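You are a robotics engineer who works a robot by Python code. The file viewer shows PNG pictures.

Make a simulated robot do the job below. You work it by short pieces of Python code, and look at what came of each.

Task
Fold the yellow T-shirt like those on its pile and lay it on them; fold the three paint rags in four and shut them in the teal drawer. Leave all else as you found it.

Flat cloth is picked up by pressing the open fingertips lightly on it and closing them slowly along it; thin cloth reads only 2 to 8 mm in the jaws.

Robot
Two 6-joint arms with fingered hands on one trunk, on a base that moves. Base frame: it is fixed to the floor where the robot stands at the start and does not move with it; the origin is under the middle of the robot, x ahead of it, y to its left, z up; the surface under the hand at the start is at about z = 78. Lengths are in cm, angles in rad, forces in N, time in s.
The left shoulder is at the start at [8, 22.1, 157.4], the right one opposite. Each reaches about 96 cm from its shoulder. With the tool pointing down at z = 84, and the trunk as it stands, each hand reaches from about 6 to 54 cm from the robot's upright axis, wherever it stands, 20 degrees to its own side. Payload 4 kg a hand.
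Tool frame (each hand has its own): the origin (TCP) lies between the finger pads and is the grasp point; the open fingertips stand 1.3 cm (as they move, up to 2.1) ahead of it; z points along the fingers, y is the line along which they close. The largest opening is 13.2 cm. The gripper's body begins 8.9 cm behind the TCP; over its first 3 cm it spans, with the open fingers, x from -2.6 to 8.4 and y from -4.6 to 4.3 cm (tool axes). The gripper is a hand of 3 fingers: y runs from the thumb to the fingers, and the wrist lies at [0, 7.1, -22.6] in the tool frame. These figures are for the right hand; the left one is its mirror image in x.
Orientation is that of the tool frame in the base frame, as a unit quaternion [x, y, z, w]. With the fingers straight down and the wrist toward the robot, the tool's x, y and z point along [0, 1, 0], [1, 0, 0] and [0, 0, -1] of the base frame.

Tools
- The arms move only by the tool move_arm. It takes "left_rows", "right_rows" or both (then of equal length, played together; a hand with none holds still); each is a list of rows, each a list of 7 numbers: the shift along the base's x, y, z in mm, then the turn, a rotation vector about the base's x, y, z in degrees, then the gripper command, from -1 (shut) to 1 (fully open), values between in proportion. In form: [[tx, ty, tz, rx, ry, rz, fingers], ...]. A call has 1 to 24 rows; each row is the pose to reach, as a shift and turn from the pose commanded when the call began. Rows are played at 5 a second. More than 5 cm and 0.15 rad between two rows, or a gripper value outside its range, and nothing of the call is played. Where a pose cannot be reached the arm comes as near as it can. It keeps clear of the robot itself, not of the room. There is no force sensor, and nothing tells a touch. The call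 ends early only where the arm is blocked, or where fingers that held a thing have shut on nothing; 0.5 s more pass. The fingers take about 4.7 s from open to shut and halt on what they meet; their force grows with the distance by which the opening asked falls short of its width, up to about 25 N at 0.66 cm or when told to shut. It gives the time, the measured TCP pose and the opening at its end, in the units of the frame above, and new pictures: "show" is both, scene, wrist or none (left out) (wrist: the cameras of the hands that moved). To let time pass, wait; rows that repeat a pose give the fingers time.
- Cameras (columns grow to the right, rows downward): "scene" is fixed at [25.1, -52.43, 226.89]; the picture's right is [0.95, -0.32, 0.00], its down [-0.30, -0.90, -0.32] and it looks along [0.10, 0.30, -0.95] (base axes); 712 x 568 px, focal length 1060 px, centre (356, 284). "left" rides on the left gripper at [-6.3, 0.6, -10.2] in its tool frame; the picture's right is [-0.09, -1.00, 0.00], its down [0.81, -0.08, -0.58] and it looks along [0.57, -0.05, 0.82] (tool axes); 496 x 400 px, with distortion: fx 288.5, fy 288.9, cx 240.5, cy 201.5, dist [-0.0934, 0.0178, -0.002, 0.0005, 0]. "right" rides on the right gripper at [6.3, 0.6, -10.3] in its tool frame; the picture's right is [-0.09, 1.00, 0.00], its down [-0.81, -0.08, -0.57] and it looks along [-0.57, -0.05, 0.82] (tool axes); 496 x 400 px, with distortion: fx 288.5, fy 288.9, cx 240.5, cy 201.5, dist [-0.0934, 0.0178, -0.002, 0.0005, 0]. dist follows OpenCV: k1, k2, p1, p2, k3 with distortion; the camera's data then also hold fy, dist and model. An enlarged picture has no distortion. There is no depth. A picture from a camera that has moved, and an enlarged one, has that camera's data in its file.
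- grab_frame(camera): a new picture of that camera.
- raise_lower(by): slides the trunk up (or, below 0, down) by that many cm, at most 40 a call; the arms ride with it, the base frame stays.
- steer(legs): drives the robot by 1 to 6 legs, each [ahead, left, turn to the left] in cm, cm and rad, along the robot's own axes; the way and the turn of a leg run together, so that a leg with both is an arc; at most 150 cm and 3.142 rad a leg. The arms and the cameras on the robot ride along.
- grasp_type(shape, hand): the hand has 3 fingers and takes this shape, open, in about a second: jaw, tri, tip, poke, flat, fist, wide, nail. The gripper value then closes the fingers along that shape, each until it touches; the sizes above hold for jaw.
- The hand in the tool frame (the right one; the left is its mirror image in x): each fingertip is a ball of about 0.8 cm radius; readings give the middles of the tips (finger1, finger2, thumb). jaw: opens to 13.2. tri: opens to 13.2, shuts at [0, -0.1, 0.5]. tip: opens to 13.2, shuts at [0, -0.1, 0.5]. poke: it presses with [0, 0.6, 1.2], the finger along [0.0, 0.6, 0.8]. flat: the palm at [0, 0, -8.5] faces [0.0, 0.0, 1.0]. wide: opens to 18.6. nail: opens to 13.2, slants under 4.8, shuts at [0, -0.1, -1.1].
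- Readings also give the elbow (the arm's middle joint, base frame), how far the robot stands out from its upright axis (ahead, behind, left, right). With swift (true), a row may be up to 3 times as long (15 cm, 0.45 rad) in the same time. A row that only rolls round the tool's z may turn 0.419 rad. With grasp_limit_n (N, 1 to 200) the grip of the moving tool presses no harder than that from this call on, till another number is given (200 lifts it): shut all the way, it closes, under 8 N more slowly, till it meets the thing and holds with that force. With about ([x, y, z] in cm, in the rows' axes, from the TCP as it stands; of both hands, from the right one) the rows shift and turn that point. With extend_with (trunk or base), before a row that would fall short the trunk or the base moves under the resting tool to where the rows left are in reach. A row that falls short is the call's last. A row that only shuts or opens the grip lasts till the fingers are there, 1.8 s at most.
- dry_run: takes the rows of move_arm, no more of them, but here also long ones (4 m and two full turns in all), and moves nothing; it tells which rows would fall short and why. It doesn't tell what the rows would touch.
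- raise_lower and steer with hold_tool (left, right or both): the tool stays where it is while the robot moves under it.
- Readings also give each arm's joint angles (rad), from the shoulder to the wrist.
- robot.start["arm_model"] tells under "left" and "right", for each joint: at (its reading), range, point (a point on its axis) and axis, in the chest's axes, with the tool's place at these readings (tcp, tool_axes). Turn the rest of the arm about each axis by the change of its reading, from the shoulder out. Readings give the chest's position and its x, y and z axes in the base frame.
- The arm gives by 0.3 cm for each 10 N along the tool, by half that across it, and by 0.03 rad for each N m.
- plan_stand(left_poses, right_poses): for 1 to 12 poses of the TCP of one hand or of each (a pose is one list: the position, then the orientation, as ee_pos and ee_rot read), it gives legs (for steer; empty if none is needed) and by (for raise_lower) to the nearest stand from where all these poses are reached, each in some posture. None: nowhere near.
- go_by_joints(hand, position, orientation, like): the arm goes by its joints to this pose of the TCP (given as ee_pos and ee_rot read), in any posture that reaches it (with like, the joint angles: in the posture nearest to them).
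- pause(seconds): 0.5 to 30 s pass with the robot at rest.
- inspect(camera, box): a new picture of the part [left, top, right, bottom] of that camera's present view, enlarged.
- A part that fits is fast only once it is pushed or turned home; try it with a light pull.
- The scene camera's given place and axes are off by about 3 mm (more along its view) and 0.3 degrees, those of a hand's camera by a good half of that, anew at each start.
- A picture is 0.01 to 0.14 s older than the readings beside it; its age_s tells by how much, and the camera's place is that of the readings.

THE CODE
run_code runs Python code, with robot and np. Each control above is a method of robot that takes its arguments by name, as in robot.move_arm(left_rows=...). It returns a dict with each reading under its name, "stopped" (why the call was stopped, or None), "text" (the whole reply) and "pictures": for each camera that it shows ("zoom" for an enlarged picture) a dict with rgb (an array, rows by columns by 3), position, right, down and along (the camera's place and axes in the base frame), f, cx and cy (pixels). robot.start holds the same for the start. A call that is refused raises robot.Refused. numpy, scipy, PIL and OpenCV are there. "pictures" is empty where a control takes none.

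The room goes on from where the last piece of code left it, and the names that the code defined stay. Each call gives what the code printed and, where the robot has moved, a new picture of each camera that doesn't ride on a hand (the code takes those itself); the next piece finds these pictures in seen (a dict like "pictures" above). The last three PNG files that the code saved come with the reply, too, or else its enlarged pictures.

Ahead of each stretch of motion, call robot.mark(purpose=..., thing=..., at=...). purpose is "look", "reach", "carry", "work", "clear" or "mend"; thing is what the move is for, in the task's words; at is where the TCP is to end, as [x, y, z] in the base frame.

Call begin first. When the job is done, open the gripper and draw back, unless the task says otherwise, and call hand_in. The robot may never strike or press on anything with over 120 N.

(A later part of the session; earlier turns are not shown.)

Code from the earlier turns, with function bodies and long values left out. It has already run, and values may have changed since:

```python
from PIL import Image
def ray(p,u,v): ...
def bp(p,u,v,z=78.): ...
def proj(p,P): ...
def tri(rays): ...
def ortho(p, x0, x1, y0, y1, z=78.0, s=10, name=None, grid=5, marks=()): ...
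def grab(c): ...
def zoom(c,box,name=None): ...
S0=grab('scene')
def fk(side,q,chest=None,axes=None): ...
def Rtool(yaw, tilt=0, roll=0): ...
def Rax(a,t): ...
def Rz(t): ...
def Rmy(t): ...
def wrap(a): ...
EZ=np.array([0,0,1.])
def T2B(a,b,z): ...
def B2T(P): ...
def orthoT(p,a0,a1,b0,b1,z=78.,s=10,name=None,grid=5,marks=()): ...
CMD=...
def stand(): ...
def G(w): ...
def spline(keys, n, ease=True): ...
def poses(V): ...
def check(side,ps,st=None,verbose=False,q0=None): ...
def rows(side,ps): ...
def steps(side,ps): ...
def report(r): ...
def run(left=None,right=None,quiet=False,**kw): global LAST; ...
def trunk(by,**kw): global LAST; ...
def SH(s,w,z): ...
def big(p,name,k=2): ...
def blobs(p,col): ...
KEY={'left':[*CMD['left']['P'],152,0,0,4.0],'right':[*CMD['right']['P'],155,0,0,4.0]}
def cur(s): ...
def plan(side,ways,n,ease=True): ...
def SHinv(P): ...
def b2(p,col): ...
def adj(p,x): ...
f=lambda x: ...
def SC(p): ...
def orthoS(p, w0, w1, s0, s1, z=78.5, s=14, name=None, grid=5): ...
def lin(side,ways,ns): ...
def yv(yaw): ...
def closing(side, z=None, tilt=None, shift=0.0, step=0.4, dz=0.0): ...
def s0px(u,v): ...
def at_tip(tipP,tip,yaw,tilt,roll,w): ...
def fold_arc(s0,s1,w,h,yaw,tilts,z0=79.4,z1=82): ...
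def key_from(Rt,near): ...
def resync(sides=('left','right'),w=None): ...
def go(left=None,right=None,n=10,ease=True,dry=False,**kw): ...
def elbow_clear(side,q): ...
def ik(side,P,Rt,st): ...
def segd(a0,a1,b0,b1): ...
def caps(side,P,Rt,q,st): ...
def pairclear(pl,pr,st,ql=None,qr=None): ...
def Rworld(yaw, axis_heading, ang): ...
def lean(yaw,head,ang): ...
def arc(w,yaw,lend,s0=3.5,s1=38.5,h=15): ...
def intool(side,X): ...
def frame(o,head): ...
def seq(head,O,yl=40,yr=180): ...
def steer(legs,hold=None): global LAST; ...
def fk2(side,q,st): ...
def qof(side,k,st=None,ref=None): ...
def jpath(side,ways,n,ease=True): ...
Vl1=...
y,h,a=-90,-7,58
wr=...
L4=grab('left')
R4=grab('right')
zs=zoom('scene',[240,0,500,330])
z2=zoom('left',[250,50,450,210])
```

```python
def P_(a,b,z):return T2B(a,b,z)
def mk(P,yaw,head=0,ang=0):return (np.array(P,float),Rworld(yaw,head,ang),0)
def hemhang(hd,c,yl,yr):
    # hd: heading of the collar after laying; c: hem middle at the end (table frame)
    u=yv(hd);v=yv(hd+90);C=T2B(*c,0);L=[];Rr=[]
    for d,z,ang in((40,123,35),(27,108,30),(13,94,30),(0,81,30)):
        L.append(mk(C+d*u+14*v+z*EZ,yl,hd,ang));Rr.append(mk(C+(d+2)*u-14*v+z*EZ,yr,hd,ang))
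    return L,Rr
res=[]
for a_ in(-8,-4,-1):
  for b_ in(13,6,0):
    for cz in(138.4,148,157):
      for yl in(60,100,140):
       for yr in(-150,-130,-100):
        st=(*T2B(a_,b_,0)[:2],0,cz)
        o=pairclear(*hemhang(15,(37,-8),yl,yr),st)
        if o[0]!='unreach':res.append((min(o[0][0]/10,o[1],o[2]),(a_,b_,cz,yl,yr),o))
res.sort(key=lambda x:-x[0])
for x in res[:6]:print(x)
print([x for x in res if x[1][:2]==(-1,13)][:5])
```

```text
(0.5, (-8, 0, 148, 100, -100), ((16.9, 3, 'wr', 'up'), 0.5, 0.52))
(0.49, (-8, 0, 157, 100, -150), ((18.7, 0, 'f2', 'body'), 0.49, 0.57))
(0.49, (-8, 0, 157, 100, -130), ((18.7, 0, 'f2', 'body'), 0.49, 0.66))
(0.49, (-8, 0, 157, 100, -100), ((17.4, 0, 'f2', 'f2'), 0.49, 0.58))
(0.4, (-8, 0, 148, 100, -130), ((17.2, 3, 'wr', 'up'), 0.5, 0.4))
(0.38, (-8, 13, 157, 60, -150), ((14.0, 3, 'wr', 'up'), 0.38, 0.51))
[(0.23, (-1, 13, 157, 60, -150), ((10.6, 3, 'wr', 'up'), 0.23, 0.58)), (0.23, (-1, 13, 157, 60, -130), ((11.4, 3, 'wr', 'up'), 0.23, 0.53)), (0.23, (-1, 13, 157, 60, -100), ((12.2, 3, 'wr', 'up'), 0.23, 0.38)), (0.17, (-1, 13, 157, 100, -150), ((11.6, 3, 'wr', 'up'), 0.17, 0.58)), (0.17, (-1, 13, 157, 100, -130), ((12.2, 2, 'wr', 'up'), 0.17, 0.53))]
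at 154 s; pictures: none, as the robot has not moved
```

```python
def zigzag(hd,c,hd2,c2,dy=0):
    u=yv(hd);v=yv(hd+90);C=T2B(*c,0);u2=yv(hd2);v2=yv(hd2+90);C2=T2B(*c2,0)
    L=[mk(C+41.2*u+8.6*v+79.4*EZ,hd+90)];Rr=[mk(C+1.8*u+8.6*v+79.4*EZ,hd+90)]
    for d,z,ang in((9,114.5,20),(0,105,10),(-8.6,96,0),(0,87.5,10),(8.6,80.8,22)):
        L.append(mk(C2+19*u2+d*v2+z*EZ,hd2+90-dy,hd2-90,ang));Rr.append(mk(C2-20.4*u2+d*v2+z*EZ,hd2+90-dy,hd2-90,ang))
    return L,Rr
def midpick(hd2,c2):
    u2=yv(hd2);v2=yv(hd2+90);C2=T2B(*c2,0)
    return [mk(C2+6*v2+z*EZ,hd2+35) for z in(79.5,103)],[mk(C2-6*v2+z*EZ,hd2-180) for z in(79.5,103)]
def score(o):return -1 if o[0]=='unreach' else min(o[0][0]/10,o[1],o[2])
res=[]
for a_ in(-8,-4,0):
  for b_ in(-12,-6,0):
    for cz in(138.4,145,151):
      st=(*T2B(a_,b_,0)[:2],0,cz)
      for c in((36,-8),(36,-16)):
       o1=pairclear(*hemhang(15,c,80,-135),st)
       for c2 in((50,2),(50,-4),(46,4)):
        o2=pairclear(*zigzag(15,c,55,c2,5),st)
        res.append((min(score(o1),score(o2)),(a_,b_,cz,c,c2),o1,o2))
res.sort(key=lambda x:-x[0])
for x in res[:8]:
    a_,b_,cz,c,c2=x[1];print(x,pairclear(*midpick(55,c2),(*T2B(a_,b_,0)[:2],0,cz)))
```

```text
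(-0.18, (0, -6, 138.4, (36, -16), (46, 4)), ((10.2, 3, 'wr', 'up'), -0.03, -0.07), ((13.0, 1, 'up', 'wr'), -0.08, -0.18)) ((1.8, 1, 'cam', 'body'), -0.03, 0.24)
(-0.2, (0, -6, 138.4, (36, -16), (50, 2)), ((10.2, 3, 'wr', 'up'), -0.03, -0.07), ((13.5, 0, 'up', 'wr'), -0.08, -0.2)) ((1.8, 1, 'cam', 'body'), 0.02, 0.25)
(-0.35, (0, -6, 138.4, (36, -16), (50, -4)), ((10.2, 3, 'wr', 'up'), -0.03, -0.07), ((13.5, 0, 'up', 'wr'), -0.08, -0.35)) ((1.8, 1, 'cam', 'body'), 0.1, 0.18)
(-1, (-8, -12, 138.4, (36, -8), (50, 2)), ((19.2, 0, 'body', 'body'), 0.09, 0.21), ('unreach', 0, False, True)) ((1.8, 1, 'cam', 'body'), 0.02, 0.41)
(-1, (-8, -12, 138.4, (36, -8), (50, -4)), ((19.2, 0, 'body', 'body'), 0.09, 0.21), ('unreach', 0, False, True)) ((1.8, 1, 'cam', 'body'), 0.09, 0.33)
(-1, (-8, -12, 138.4, (36, -8), (46, 4)), ((19.2, 0, 'body', 'body'), 0.09, 0.21), ('unreach', 0, False, True)) ((1.8, 1, 'cam', 'body'), -0.04, 0.35)
(-1, (-8, -12, 138.4, (36, -16), (50, 2)), ((19.2, 0, 'body', 'body'), 0.11, 0.17), ('unreach', 0, False, True)) ((1.8, 1, 'cam', 'body'), 0.02, 0.41)
(-1, (-8, -12, 138.4, (36, -16), (50, -4)), ((19.2, 0, 'body', 'body'), 0.11, 0.17), ('unreach', 0, False, True)) ((1.8, 1, 'cam', 'body'), 0.09, 0.33)
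at 154 s; pictures: none, as the robot has not moved
```

```python
def hemhang(hd,c,yl,yr,al,ar):
    u=yv(hd);v=yv(hd+90);C=T2B(*c,0);L=[];Rr=[]
    for (d,z),a1,a2 in zip(((40,124),(27,109),(13,94.5),(2,81.5)),al,ar):
        L.append(mk(C+d*u+14*v+z*EZ,hd+yl,hd,a1));Rr.append(mk(C+(d+2)*u-14*v+z*EZ,hd+yr,hd,a2))
    return L,Rr
res=[]
for a_ in(-6,0,5):
  for b_ in(-22,-14):
   for h_ in(5,20):
    for cz in(145,156):
      st=(*T2B(a_,b_,0)[:2],np.radians(h_),cz)
      for yl in(25,50):
       for yr in(-165,-140):
        for al,ar in(((45,40,30,15),(35,30,25,20)),((60,50,35,20),(45,40,35,30))):
         o=pairclear(*hemhang(60,(46,-20),yl,yr,al,ar),st)
         res.append((score(o),(a_,b_,h_,cz,yl,yr,al[0]),o))
res.sort(key=lambda x:-x[0])
for x in res[:12]:print(x)
```

```text
(0.41, (0, -22, 20, 156, 50, -165, 60), ((11.0, 2, 'wr', 'up'), 0.45, 0.41))
(0.35, (5, -22, 20, 156, 50, -165, 60), ((11.8, 2, 'wr', 'up'), 0.35, 0.65))
(0.35, (5, -22, 20, 156, 50, -140, 60), ((11.4, 2, 'wr', 'up'), 0.35, 0.52))
(0.27, (0, -22, 20, 156, 50, -140, 60), ((10.9, 2, 'wr', 'up'), 0.45, 0.27))
(0.27, (0, -14, 20, 156, 50, -165, 60), ((5.2, 2, 'wr', 'up'), 0.27, 0.35))
(0.24, (-6, -22, 20, 145, 50, -165, 60), ((8.4, 3, 'wr', 'up'), 0.24, 0.62))
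(0.24, (-6, -22, 20, 145, 50, -140, 60), ((8.7, 3, 'wr', 'up'), 0.24, 0.39))
(0.23, (0, -22, 20, 156, 50, -165, 45), ((11.9, 2, 'wr', 'up'), 0.23, 0.58))
(0.23, (0, -22, 20, 156, 50, -140, 45), ((11.6, 2, 'wr', 'up'), 0.23, 0.45))
(0.21, (0, -14, 20, 156, 50, -165, 45), ((6.1, 2, 'wr', 'up'), 0.21, 0.55))
(0.21, (0, -14, 20, 156, 50, -140, 45), ((6.1, 2, 'wr', 'up'), 0.21, 0.39))
(0.2, (-6, -14, 20, 145, 50, -165, 60), ((3.3, 3, 'wr', 'up'), 0.2, 0.46))
at 154 s; pictures: none, as the robot has not moved
```

```python
robot.mark(purpose='mend',thing='yellow T-shirt',at=[float(x) for x in SH(-22,-17,81)])
wr=[(.6,[*SH(-16.5,-7.5,86),*lean(-98,-7,15),0]),(1,[*SH(-15.5,-5,86),-103,0,0,0])]
wl=[(1,[*SH(-26.5,-21,85),120,-38,0,3.6])]
V=go(wl,wr,n=12,dry=True);pc=pairclear(poses(V['left']),poses(V['right']),stand());print(pc)
assert pc[0][0]>2
r=go(V['left'],V['right'])
L4=grab('left');big(L4,'l.png');R4=grab('right');big(R4,'r.png');z1=zoom('scene',[270,0,420,120],'z1.png')
```

```text
left margin,jump (0.13, 0.03) step [0.42, 0.039]
right margin,jump (0.52, 0.22) step [1.24, 0.147]
ok
((5.9, 0, 'tip', 'f2'), 0.13, 0.52)
left margin,jump (0.13, 0.03) step [0.42, 0.039]
right margin,jump (0.52, 0.22) step [1.24, 0.147]
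t 156.4 stopped None stand (1.83, 12.89, -0.003, 138.41)
  left [48.6  43.52 85.  ] T [38.3 52.8 85. ] err [-0.05 -0.13  0.  ] [-0.4  0.1 -0.3] w 3.67 [[-1.21, 2.59, 0.5], [1.24, 2.61, 0.52], [0.04, -2.81, 0.33]] q [0.724, 0.009, 0.0, 1.6, 1.37, -1.777, 1.571]
  right [59.51 27.76 86.06] T [52.3 39.7 86.1] err [-0.11  0.13  0.06] [-0.1  0.2 -0.1] w 0.95 [[1.19, 0.6, 0.27], [-1.14, 0.87, 0.45], [-0.02, -0.58, -0.02]] q [-0.56, 0.529, 0.0, 1.178, 0.508, -1.216, 2.299]
at 156 s; pictures: scene, l.png, r.png, z1.png
```

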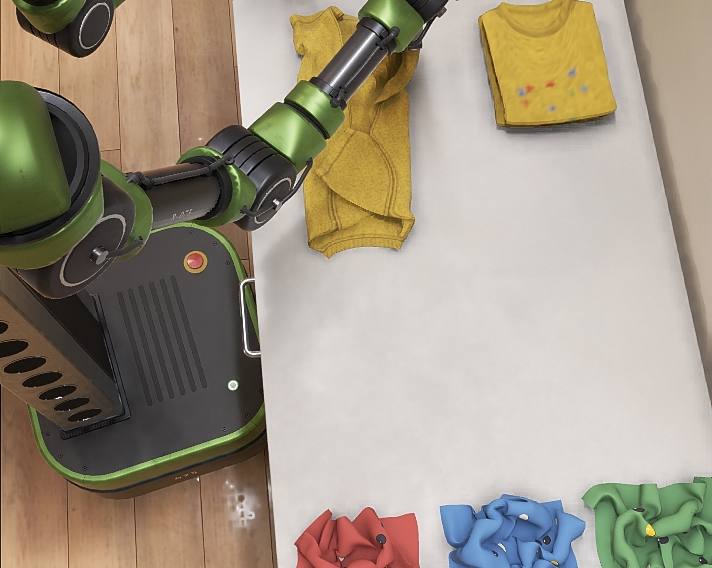

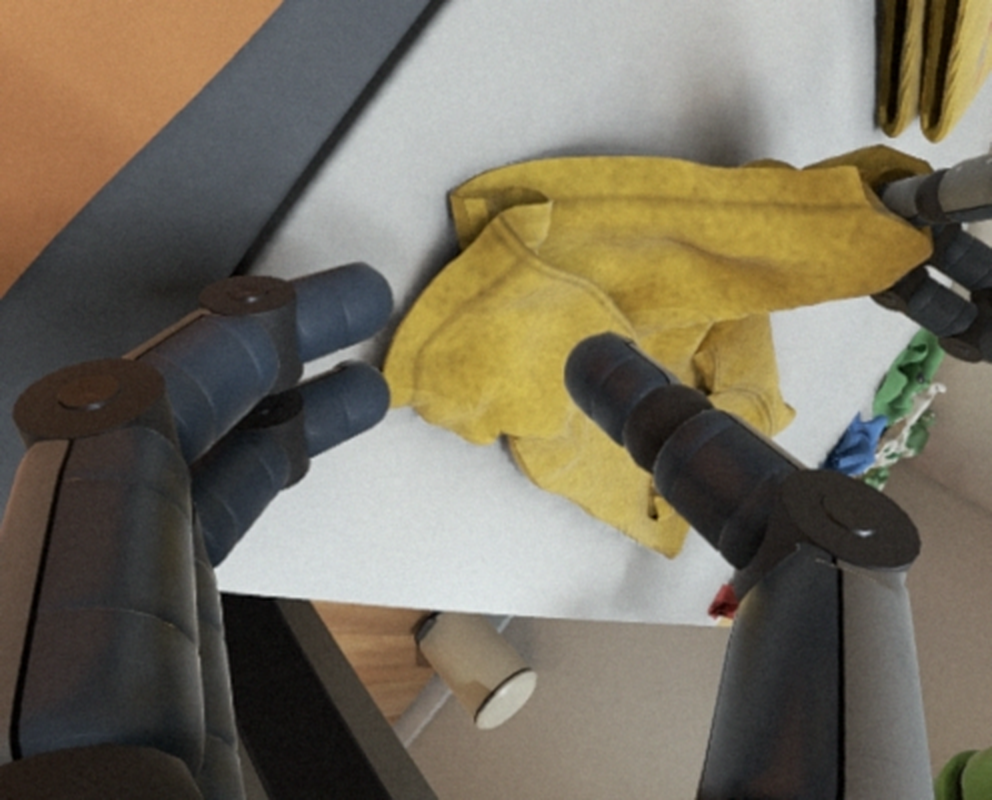

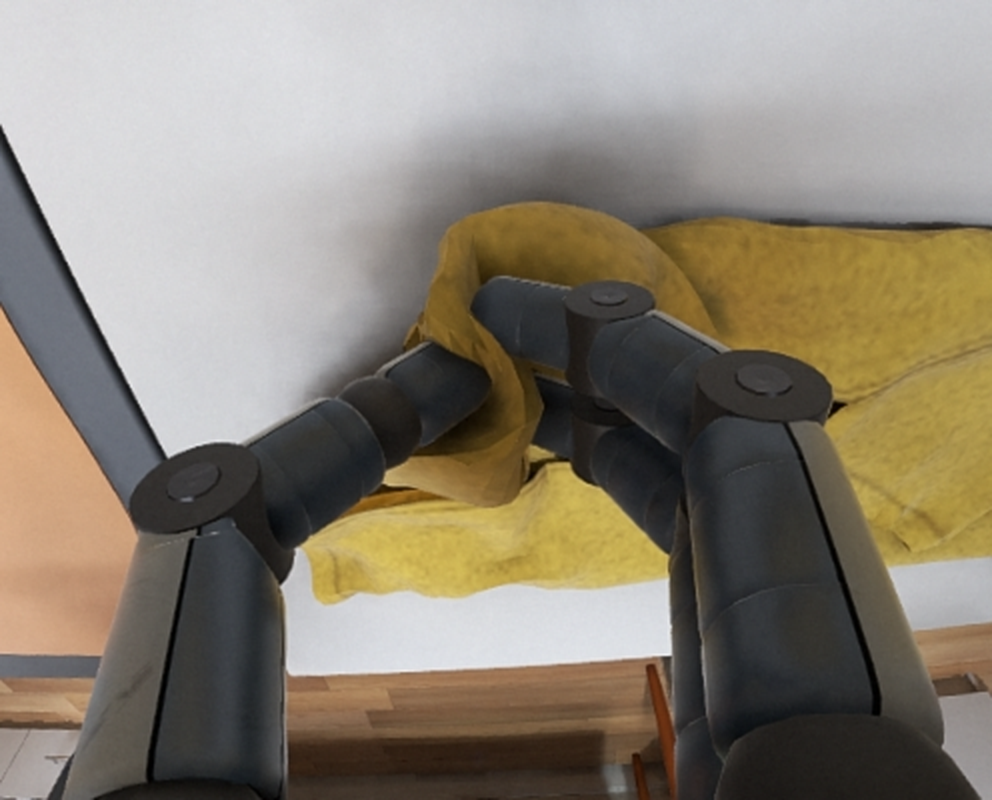

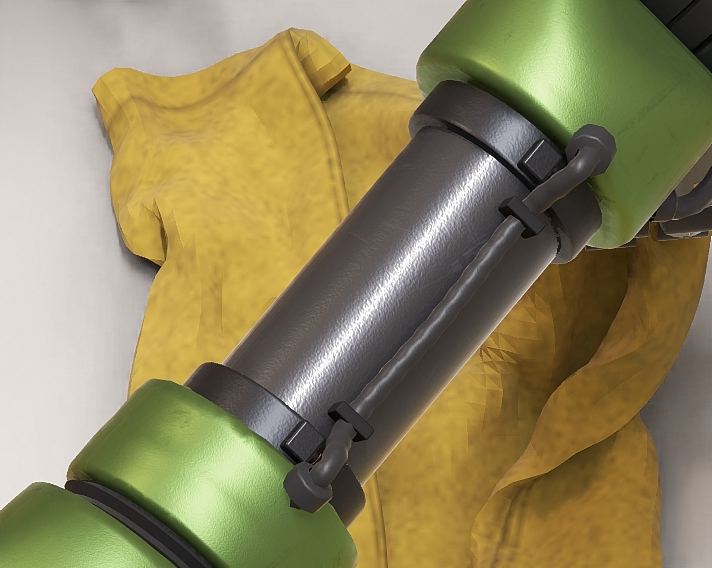

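```python
z2=zoom('left',[190,65,315,165]);Image.fromarray(z2['rgb']).resize((992,788),Image.LANCZOS).save('z2.png')
z1=zoom('scene',[280,0,380,80],'z1.png')
```

```text
at 156 s; pictures: z2.png, z1.png
```

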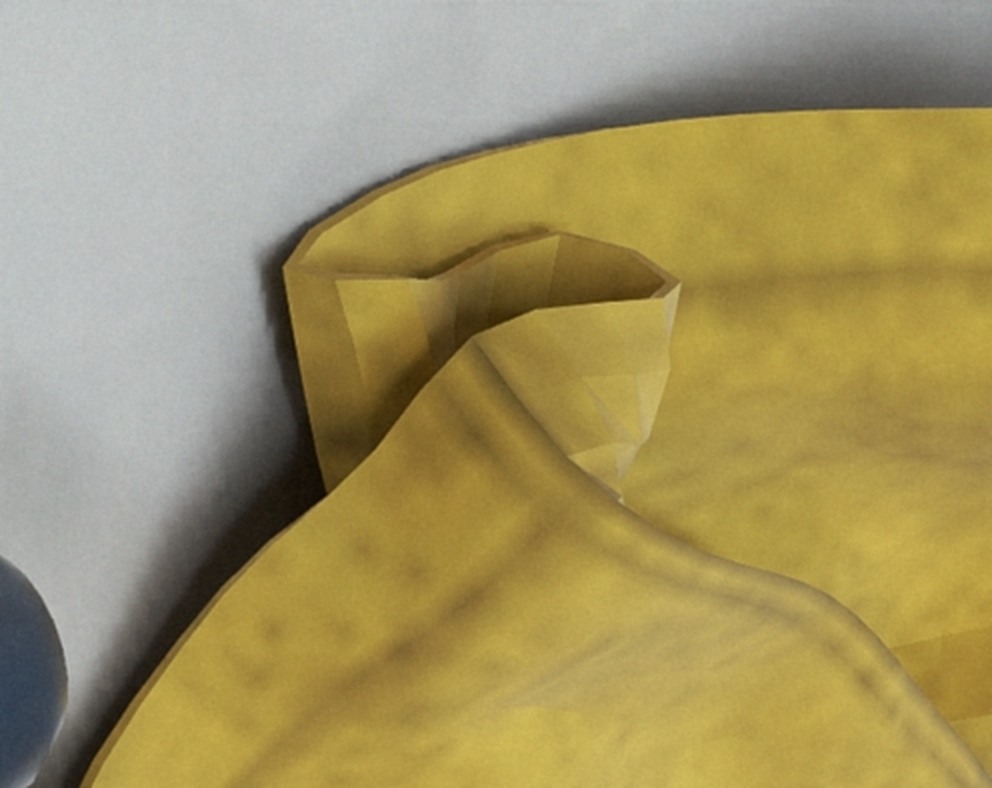

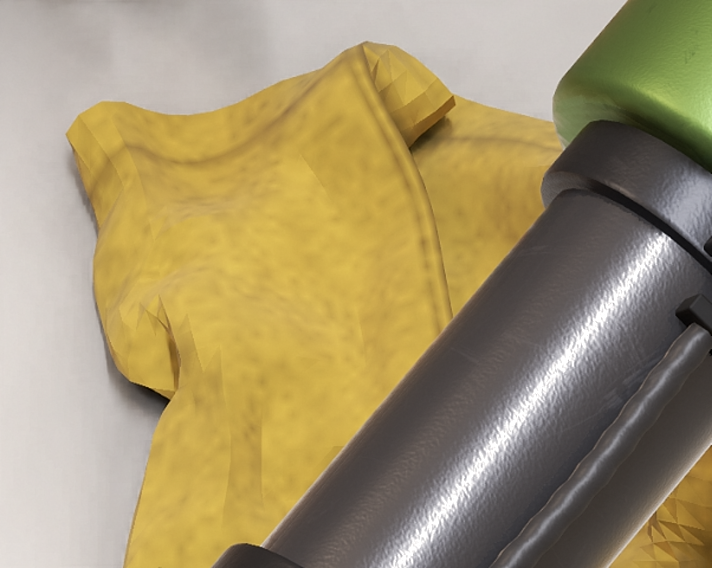

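```python
q1=SC(z1)
for n,a,b in[('seam end',(363,45),(475,338)),('curl tip',(455,100),(680,285)),('seam stitch',(390,108),(570,490))]:
    X,e=tri([ray(q1,*a),ray(z2,b[0]/2,b[1]/2)]);print(n,SHinv(X),np.round(e,2))
# edge points: intersect left-camera rays with the hem curve seen in the scene picture
hemsc=np.array([(363,45),(320,70),(280,82),(240,103),(200,114),(160,113),(108,101),(68,133)],float)
def on_curve(o,d,cam,curve,zr=(78,86)):
    t=np.linspace(0,1,200);C=np.stack([np.interp(t,np.linspace(0,1,len(curve)),curve[:,i]) for i in(0,1)],1)
    zs=np.linspace(*zr,200);P=o+d*((zs-o[2])/d[2])[:,None];uv=proj(cam,P)
    D=np.linalg.norm(uv[:,None]-C[None],axis=2).min(1);i=D.argmin();return P[i],D[i]
for b in[(400,420),(330,495),(250,565),(150,680),(90,780)]:
    P,d=on_curve(*ray(z2,b[0]/2,b[1]/2),q1,hemsc);print(b,SHinv(P),round(d,1))
```

```text
seam end [-24.2  -16.7   79.72] [0.11 0.11]
curl tip [-22.87 -14.68  79.61] [0.03 0.03]
seam stitch [-22.41 -16.31  79.79] [0.23 0.23]
(400, 420) [-23.94 -17.35  79.41] 0.9
(330, 495) [-23.7  -18.09  79.13] 1.0
(250, 565) [-23.54 -18.9   78.8 ] 0.9
(150, 680) [-23.18 -20.1   78.44] 0.7
(90, 780) [-22.99 -21.05  78.52] 0.9
at 156 s; pictures: none, as the robot has not moved
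```

```python
robot.mark(purpose='mend',thing='yellow T-shirt',at=[float(x) for x in T2B(50,36,113)])
wr=[(.5,[*T2B(51,39,100),-103,0,0,0]),(1,[*T2B(50,36,113),*lean(-103,50,12),0])]
wl=[(1,[*T2B(42,50,90),*lean(150,-75,40),5.5])]
V=go(wl,wr,n=14,dry=True);pc=pairclear(poses(V['left']),poses(V['right']),stand());print(pc)
assert pc[0][0]>2
r=go(V['left'],V['right'])
L4=grab('left');big(L4,'l.png');R4=grab('right');big(R4,'r.png');z1=zoom('scene',[240,0,540,240],'z1.png')
```

```text
left margin,jump (0.24, 0.06) step [0.57, 0.054]
right margin,jump (0.29, 0.07) step [2.39, 0.049]
ok
((11.7, 4, 'f2', 'tip'), 0.24, 0.29)
left margin,jump (0.24, 0.06) step [0.57, 0.054]
right margin,jump (0.29, 0.07) step [2.39, 0.049]
t 159.7 stopped None stand (1.83, 12.89, -0.003, 138.41)
  left [51.56 39.84 89.99] T [42.  49.8 90. ] err [-0.06 -0.16 -0.01] [-0.3 -0.1 -0. ] w 5.37 [[-1.19, 3.47, 0.52], [1.19, 3.52, 0.52], [0.01, -3.63, 0.39]] q [0.592, 0.005, 0.0, 1.768, 1.248, -1.471, 2.309]
  right [ 56.36  24.8  113.04] T [ 49.8  36.2 113. ] err [-0.12  0.18  0.04] [-0.  -0.  -0.1] w 0.92 [[1.19, 0.6, 0.27], [-1.14, 0.87, 0.45], [-0.02, -0.58, -0.02]] q [-0.515, 0.586, 0.0, 1.894, 0.56, -1.717, 2.583]
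at 161 s; pictures: scene, l.png, r.png, z1.png
```

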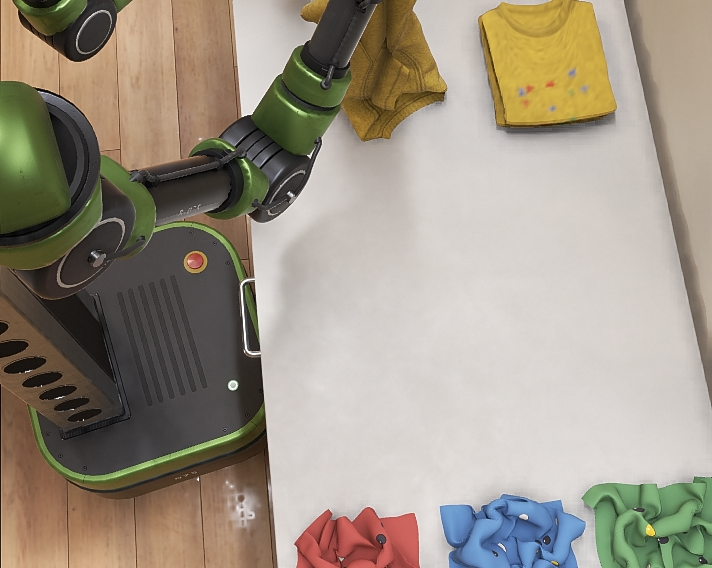

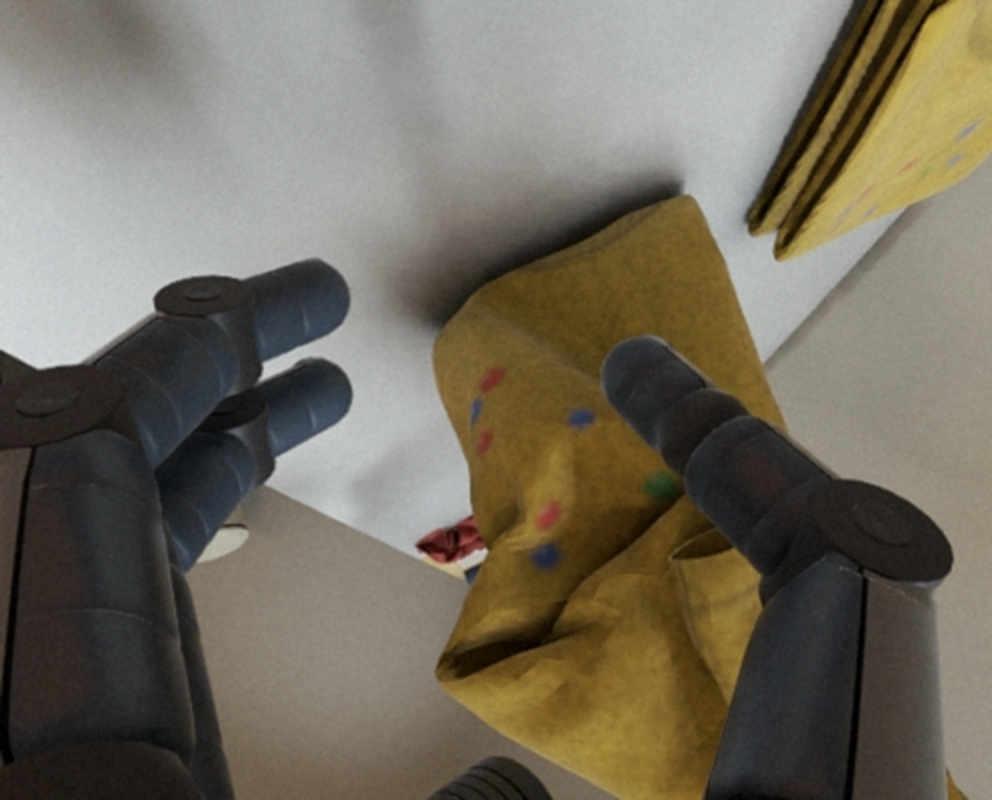

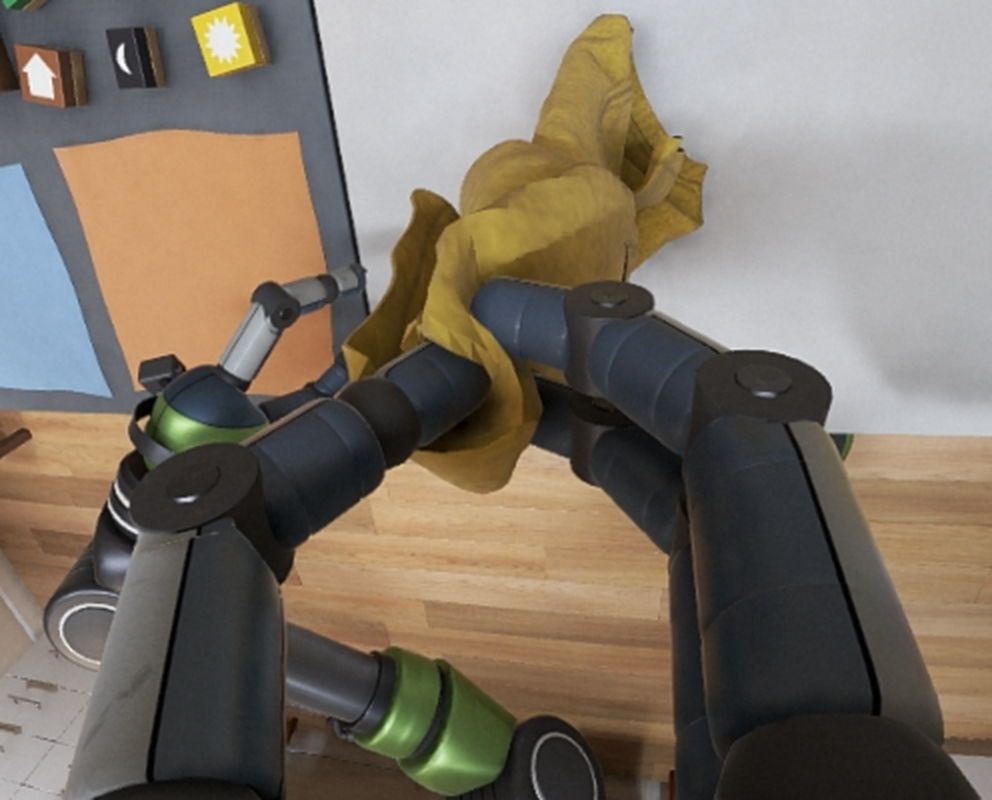

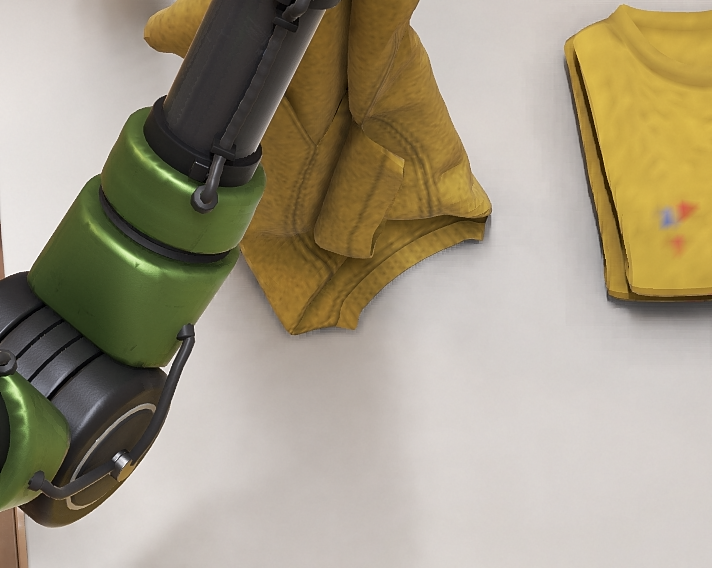

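```python
z2=zoom('left',[200,225,420,400]);Image.fromarray(z2['rgb']).resize((992,788),Image.LANCZOS).save('z2.png')
z3=zoom('right',[150,80,300,200]);Image.fromarray(z3['rgb']).resize((992,788),Image.LANCZOS).save('z3.png')
z4=zoom('left',[310,245,410,325]);Image.fromarray(z4['rgb']).resize((992,788),Image.LANCZOS).save('z4.png')
for a in[(672,555),(720,532),(438,672)]:
  for b in[(415,190),(342,345),(458,212),(485,490)]:
    X,e=tri([ray(L4,a[0]/2,a[1]/2),ray(R4,b[0]/2,b[1]/2)]);print(a,b,B2T(X).round(1),np.round(e,2))
```

```text
(672, 555) (415, 190) [48.2 42.3 95. ] [2.58 2.58]
(672, 555) (342, 345) [43.2 48.6 95.2] [0.72 0.72]
(672, 555) (458, 212) [47.8 40.4 95. ] [1.75 1.75]
(672, 555) (485, 490) [41.5 40.3 98.3] [5.34 5.34]
(720, 532) (415, 190) [49.1 42.3 95.2] [1.74 1.74]
(720, 532) (342, 345) [43.8 48.7 95.3] [1.23 1.23]
(720, 532) (458, 212) [48.7 40.5 95.2] [0.84 0.84]
(720, 532) (485, 490) [42.5 40.7 98.6] [6.02 6.02]
(438, 672) (415, 190) [44.2 44.8 93.8] [6.32 6.32]
(438, 672) (342, 345) [40.3 49.7 94.2] [1.61 1.61]
(438, 672) (458, 212) [43.4 42.5 93.8] [5.89 5.89]
(438, 672) (485, 490) [35.7 40.1 96.5] [1.84 1.84]
at 163 s; pictures: z2.png, z3.png, z4.png
```

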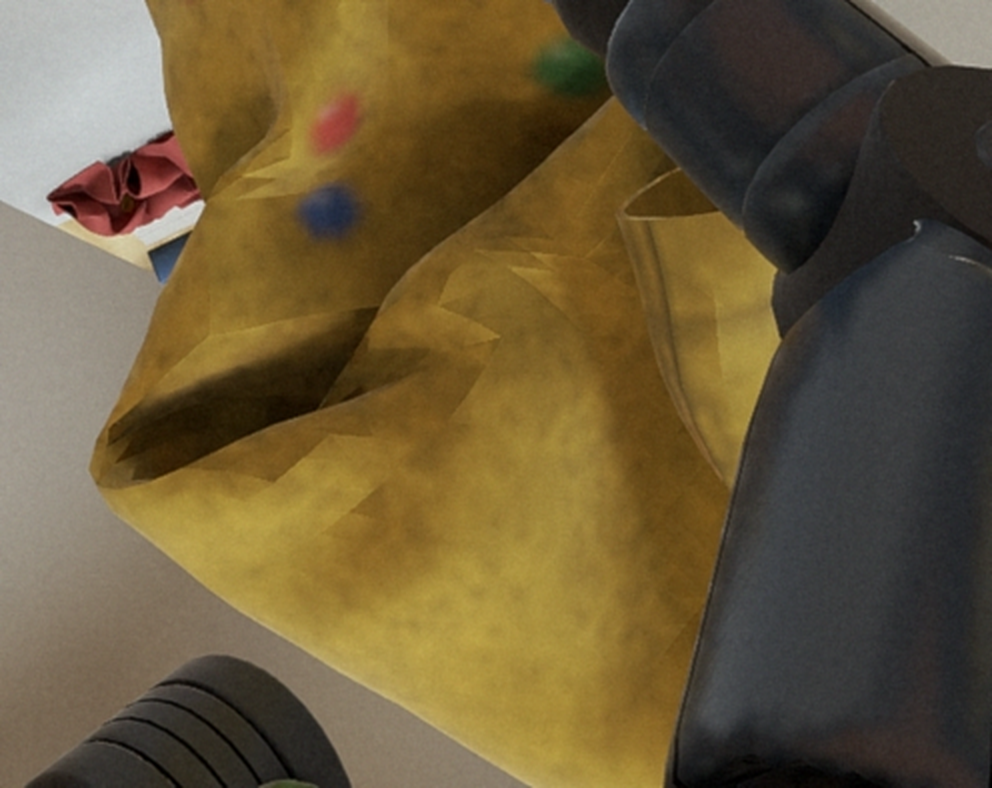

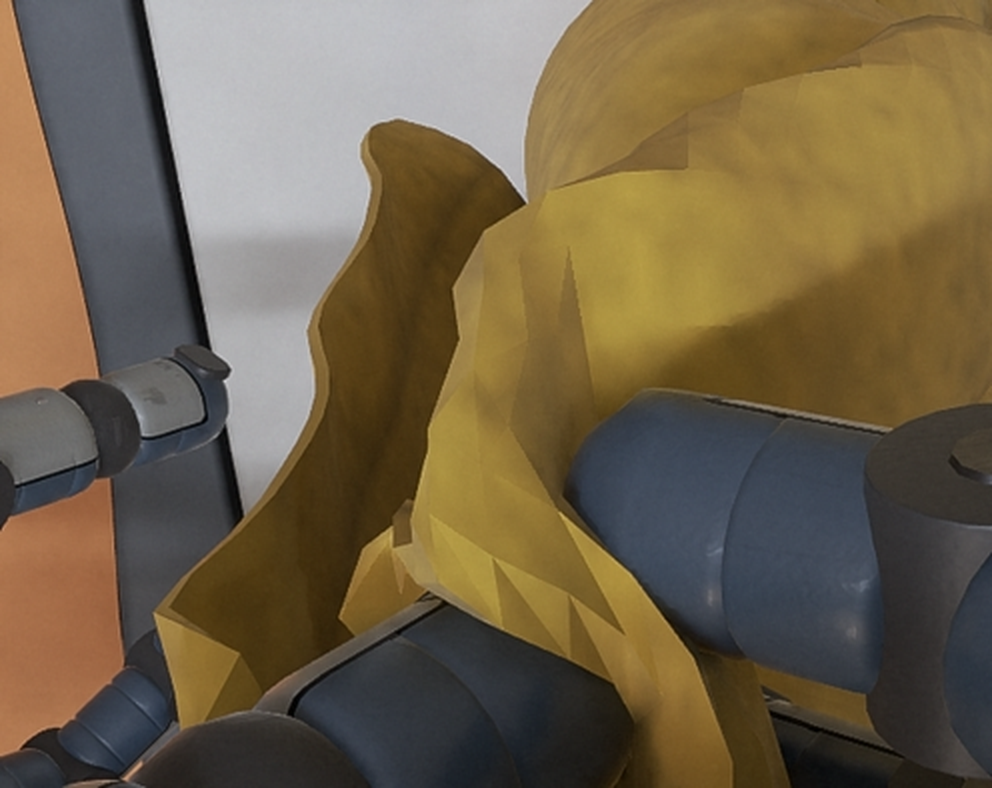

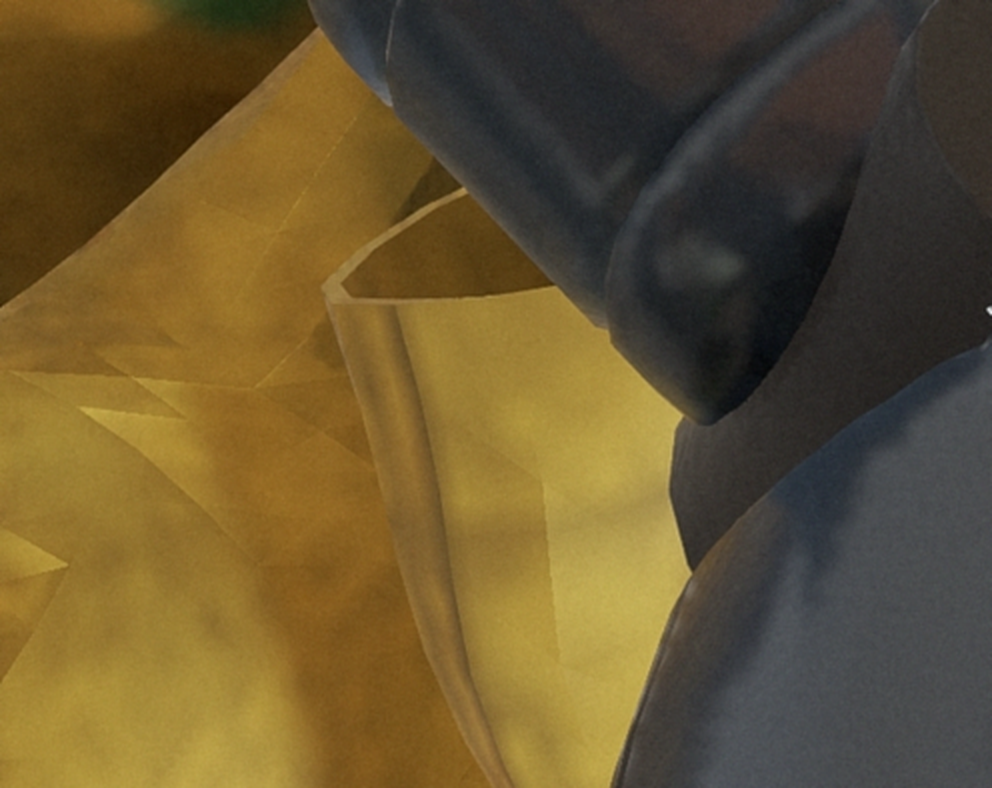

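```python
o,d=ray(z4,165,146);L5=grab('left');R5b=grab('right')
for t in(10,12,14,16,18,20,22):
    X=o+d*t;print(t,B2T(X).round(1),(proj(z3,X)*2).round(),(proj(R5b,X)*2).round(),proj(SC(S0),X).round())
print(B2T(o))
big(L5,'l.png')
```

```text
10 [43.5 51.3 95. ] [[  4. 554.]] [[298. 328.]] [[337. -61.]]
12 [44.1 49.3 95.1] [[ 93. 525.]] [[325. 319.]] [[342. -50.]]
14 [44.6 47.4 95.1] [[186. 495.]] [[353. 309.]] [[347. -40.]]
16 [45.1 45.5 95.2] [[284. 464.]] [[383. 299.]] [[352. -29.]]
18 [45.7 43.6 95.3] [[386. 431.]] [[415. 289.]] [[357. -18.]]
20 [46.2 41.6 95.3] [[494. 397.]] [[448. 278.]] [[363.  -8.]]
22 [46.7 39.7 95.4] [[607. 360.]] [[483. 267.]] [[368.   3.]]
[40.81625694 60.88041696 94.66      ]
at 163 s; pictures: l.png
```

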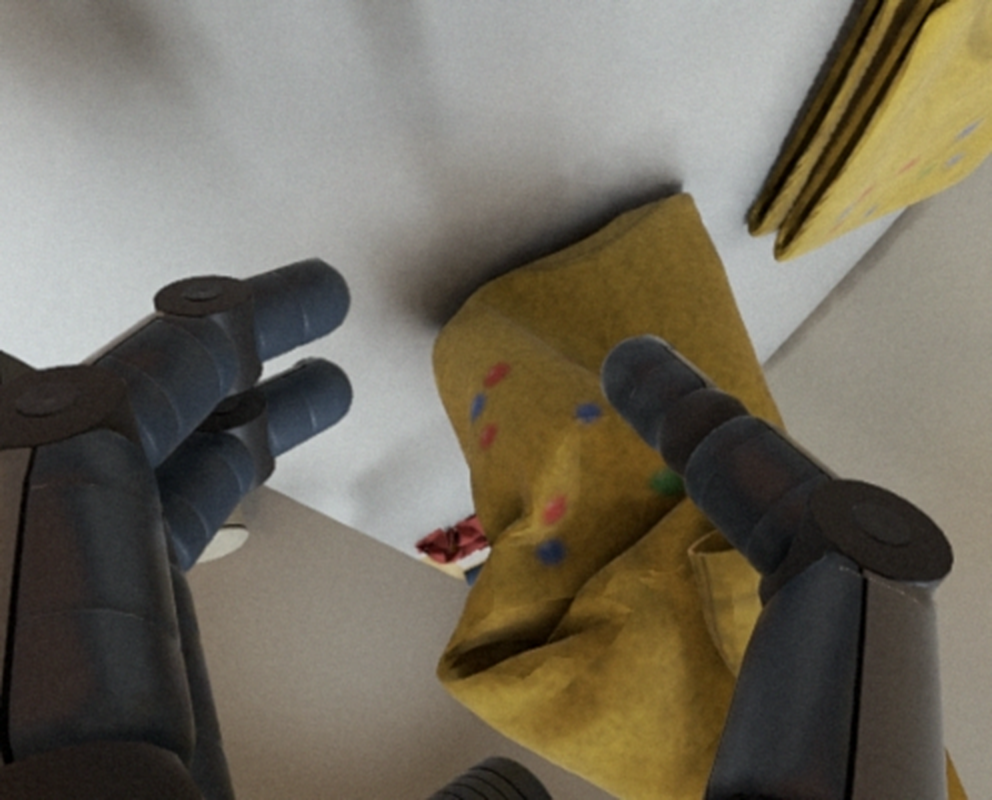

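```python
X,e=tri([ray(L5,219,336),ray(SC(z1),146,35)]);print('bulge',B2T(X).round(1),e)
wl=[(1,[*T2B(38.5,47,97.5),*lean(92,-10,50),5.2])]
V=go(wl,None,n=14,dry=True);pc=pairclear(poses(V['left']),[(CMD['right']['P'],CMD['right']['R'],0)]*14,stand());print(pc)
assert pc[0][0]>2
r=go(V['left'],None)
L6=grab('left');big(L6,'l.png');R6b=grab('right');big(R6b,'r.png')
```

```text
bulge [37.  38.9 95.3] [0.0884553194008304, 0.0884553194008268]
left margin,jump (0.08, 0.18) step [0.73, 0.141]
ok
((13.4, 6, 'body', 'tip'), 0.08, 0.29)
left margin,jump (0.08, 0.18) step [0.73, 0.141]
t 166.2 stopped None stand (1.83, 12.89, -0.003, 138.41)
  left [47.52 37.58 97.59] T [38.5 46.8 97.6] err [-0.04 -0.22  0.09] [-0.3  0.3 -0.3] w 5.21 [[-1.22, 3.37, 0.57], [1.25, 3.42, 0.48], [-0.03, -3.48, 0.38]] q [0.548, -0.337, 0.0, 2.292, 1.166, -1.637, 1.018]
  right [ 56.37  24.77 113.03] T [ 49.9  36.1 113. ] err [-0.11  0.15  0.03] [-0.  -0.  -0.1] w 0.92 [[1.19, 0.6, 0.27], [-1.14, 0.87, 0.45], [-0.02, -0.58, -0.02]] q [-0.515, 0.588, 0.0, 1.89, 0.56, -1.716, 2.581]
at 166 s; pictures: scene, l.png, r.png
```

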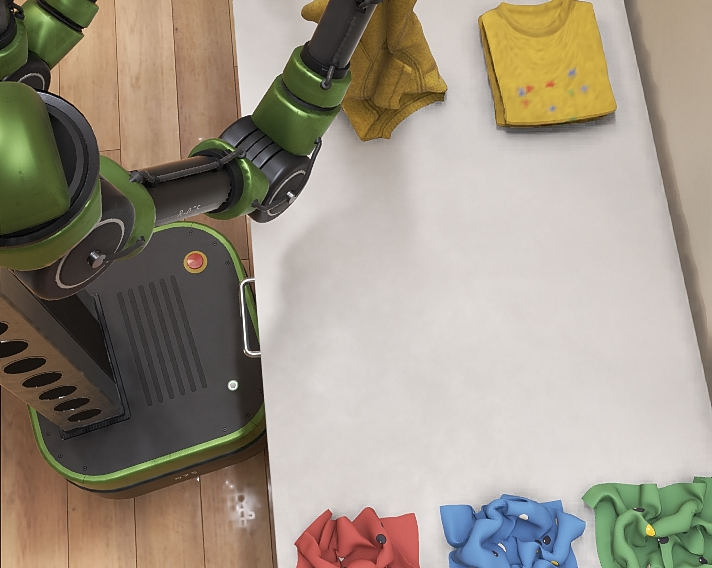

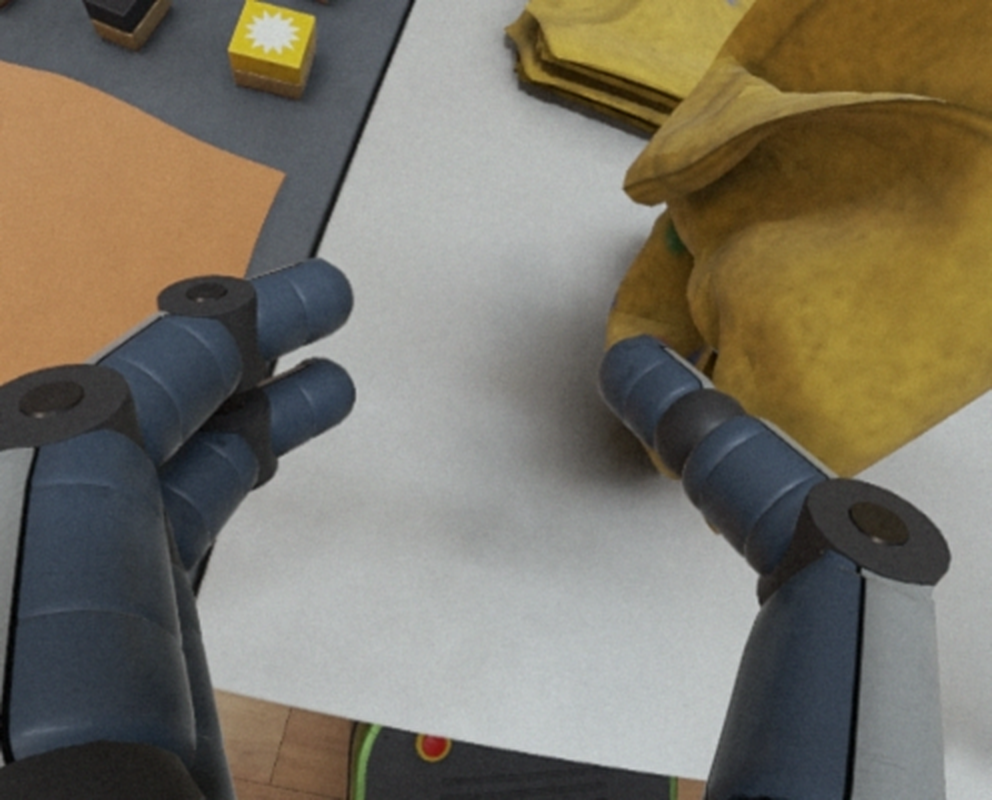

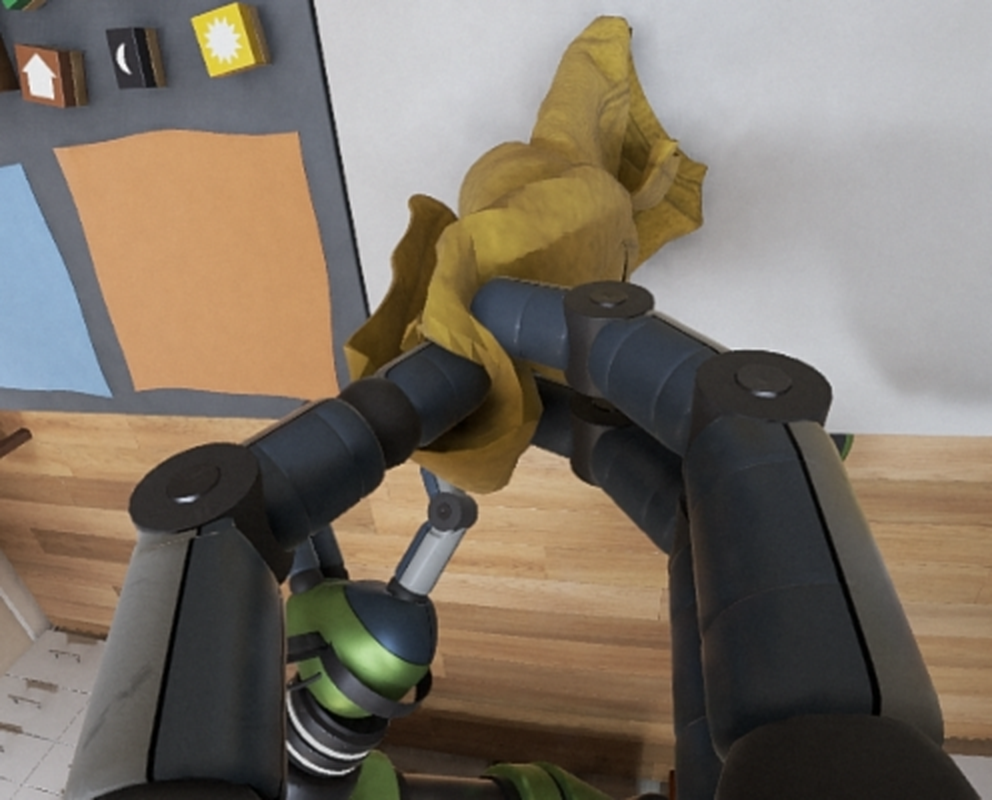

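```python
X,e=tri([ray(L6,625/2,188/2),ray(L5,689/2,549/2)]);print('corner',B2T(X).round(1),e,intool('left',X))
seam6=np.array([(625,188),(690,165),(755,128),(820,108),(900,98),(960,105)],float)/2
for b in[(697,600),(712,645),(735,680)]:
    o,d=ray(L5,b[0]/2,b[1]/2);ts=np.linspace(8,30,300);P=o+d*ts[:,None];uv=proj(L6,P)
    t=np.linspace(0,1,200);C=np.stack([np.interp(t,np.linspace(0,1,len(seam6)),seam6[:,i]) for i in(0,1)],1)
    D=np.linalg.norm(uv[:,None]-C[None],axis=2).min(1);i=D.argmin();print(B2T(P[i]).round(1),D[i].round(1))
z2=zoom('left',[290,0,496,165]);Image.fromarray(z2['rgb']).resize((992,788),Image.LANCZOS).save('z2.png')
```

```text
corner [45.9 43.5 95.3] [0.1700250855282741, 0.1700250855282723] [-2.1  -4.29  6.95]
[45.1 43.9 96.5] 0.2
[45.  43.2 97.8] 0.3
[45.3 42.5 99.1] 0.2
at 166 s; pictures: z2.png
```

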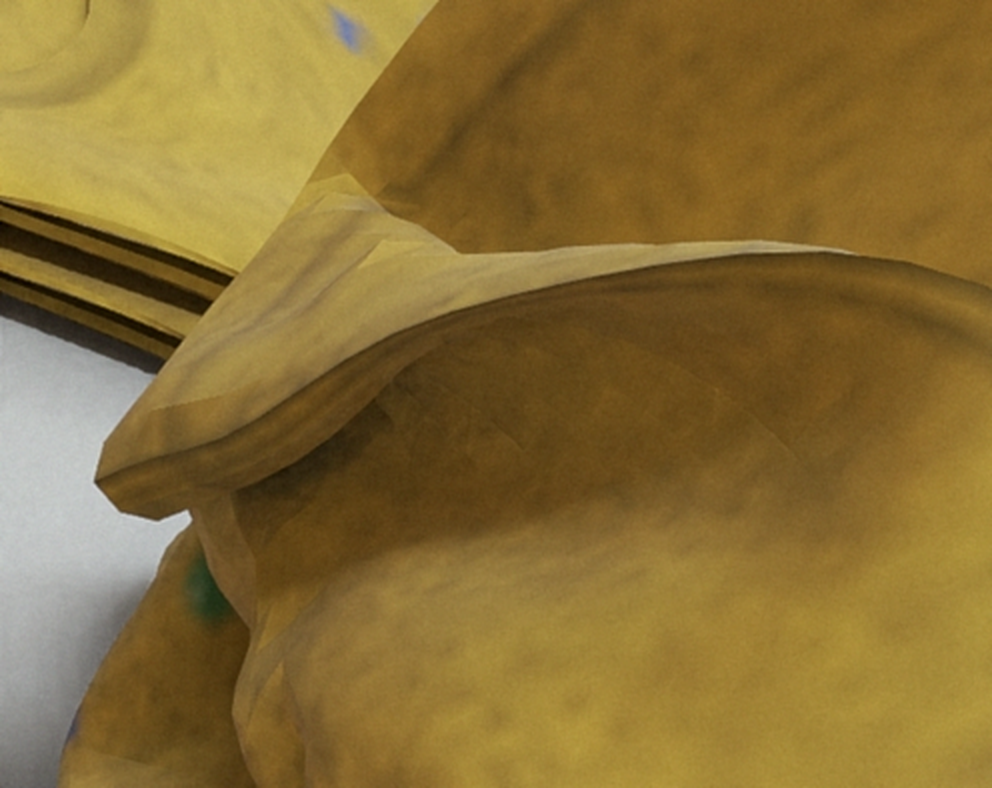

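```python
Rg=Rworld(92,-10,50)@Rax([1,0,0],np.radians(15));print(B2T(Rg[:,2]).round(2),B2T(Rg[:,1]).round(2))
kk=key_from(Rg,KEY['left'][3:6]);Gp=T2B(47.0,43.8,97.0)
wl=[(.55,[*(Gp-4*Rg[:,2]),*kk,4.2]),(1,[*Gp,*kk,4.2])]
V=go(wl,None,n=9,dry=True);pc=pairclear(poses(V['left']),[(CMD['right']['P'],CMD['right']['R'],0)]*9,stand());print(pc)
assert pc[0][0]>2
r=go(V['left'],None)
L6=grab('left');big(L6,'l.png')
```

```text
[ 0.78 -0.22 -0.58] [ 0.03  0.95 -0.32]
left margin,jump (0.11, 0.07) step [1.68, 0.086]
ok
((9.9, 8, 'cam', 'tip'), 0.11, 0.29)
left margin,jump (0.11, 0.07) step [1.68, 0.086]
t 168.3 stopped None stand (1.83, 12.89, -0.003, 138.41)
  left [55.08 32.7  97.04] T [46.9 43.6 97. ] err [-0.11 -0.18  0.04] [-0.2  0.1 -0.3] w 4.18 [[-1.18, 2.9, 0.5], [1.24, 2.75, 0.53], [-0.03, -2.94, 0.39]] q [0.403, -0.115, 0.0, 2.009, 1.339, -1.625, 1.007]
  right [ 56.35  24.78 113.04] T [ 49.8  36.1 113. ] err [-0.13  0.16  0.04] [-0.  -0.  -0.1] w 0.92 [[1.19, 0.6, 0.27], [-1.14, 0.87, 0.45], [-0.02, -0.58, -0.02]] q [-0.515, 0.586, 0.0, 1.892, 0.56, -1.716, 2.581]
at 168 s; pictures: scene, l.png
```

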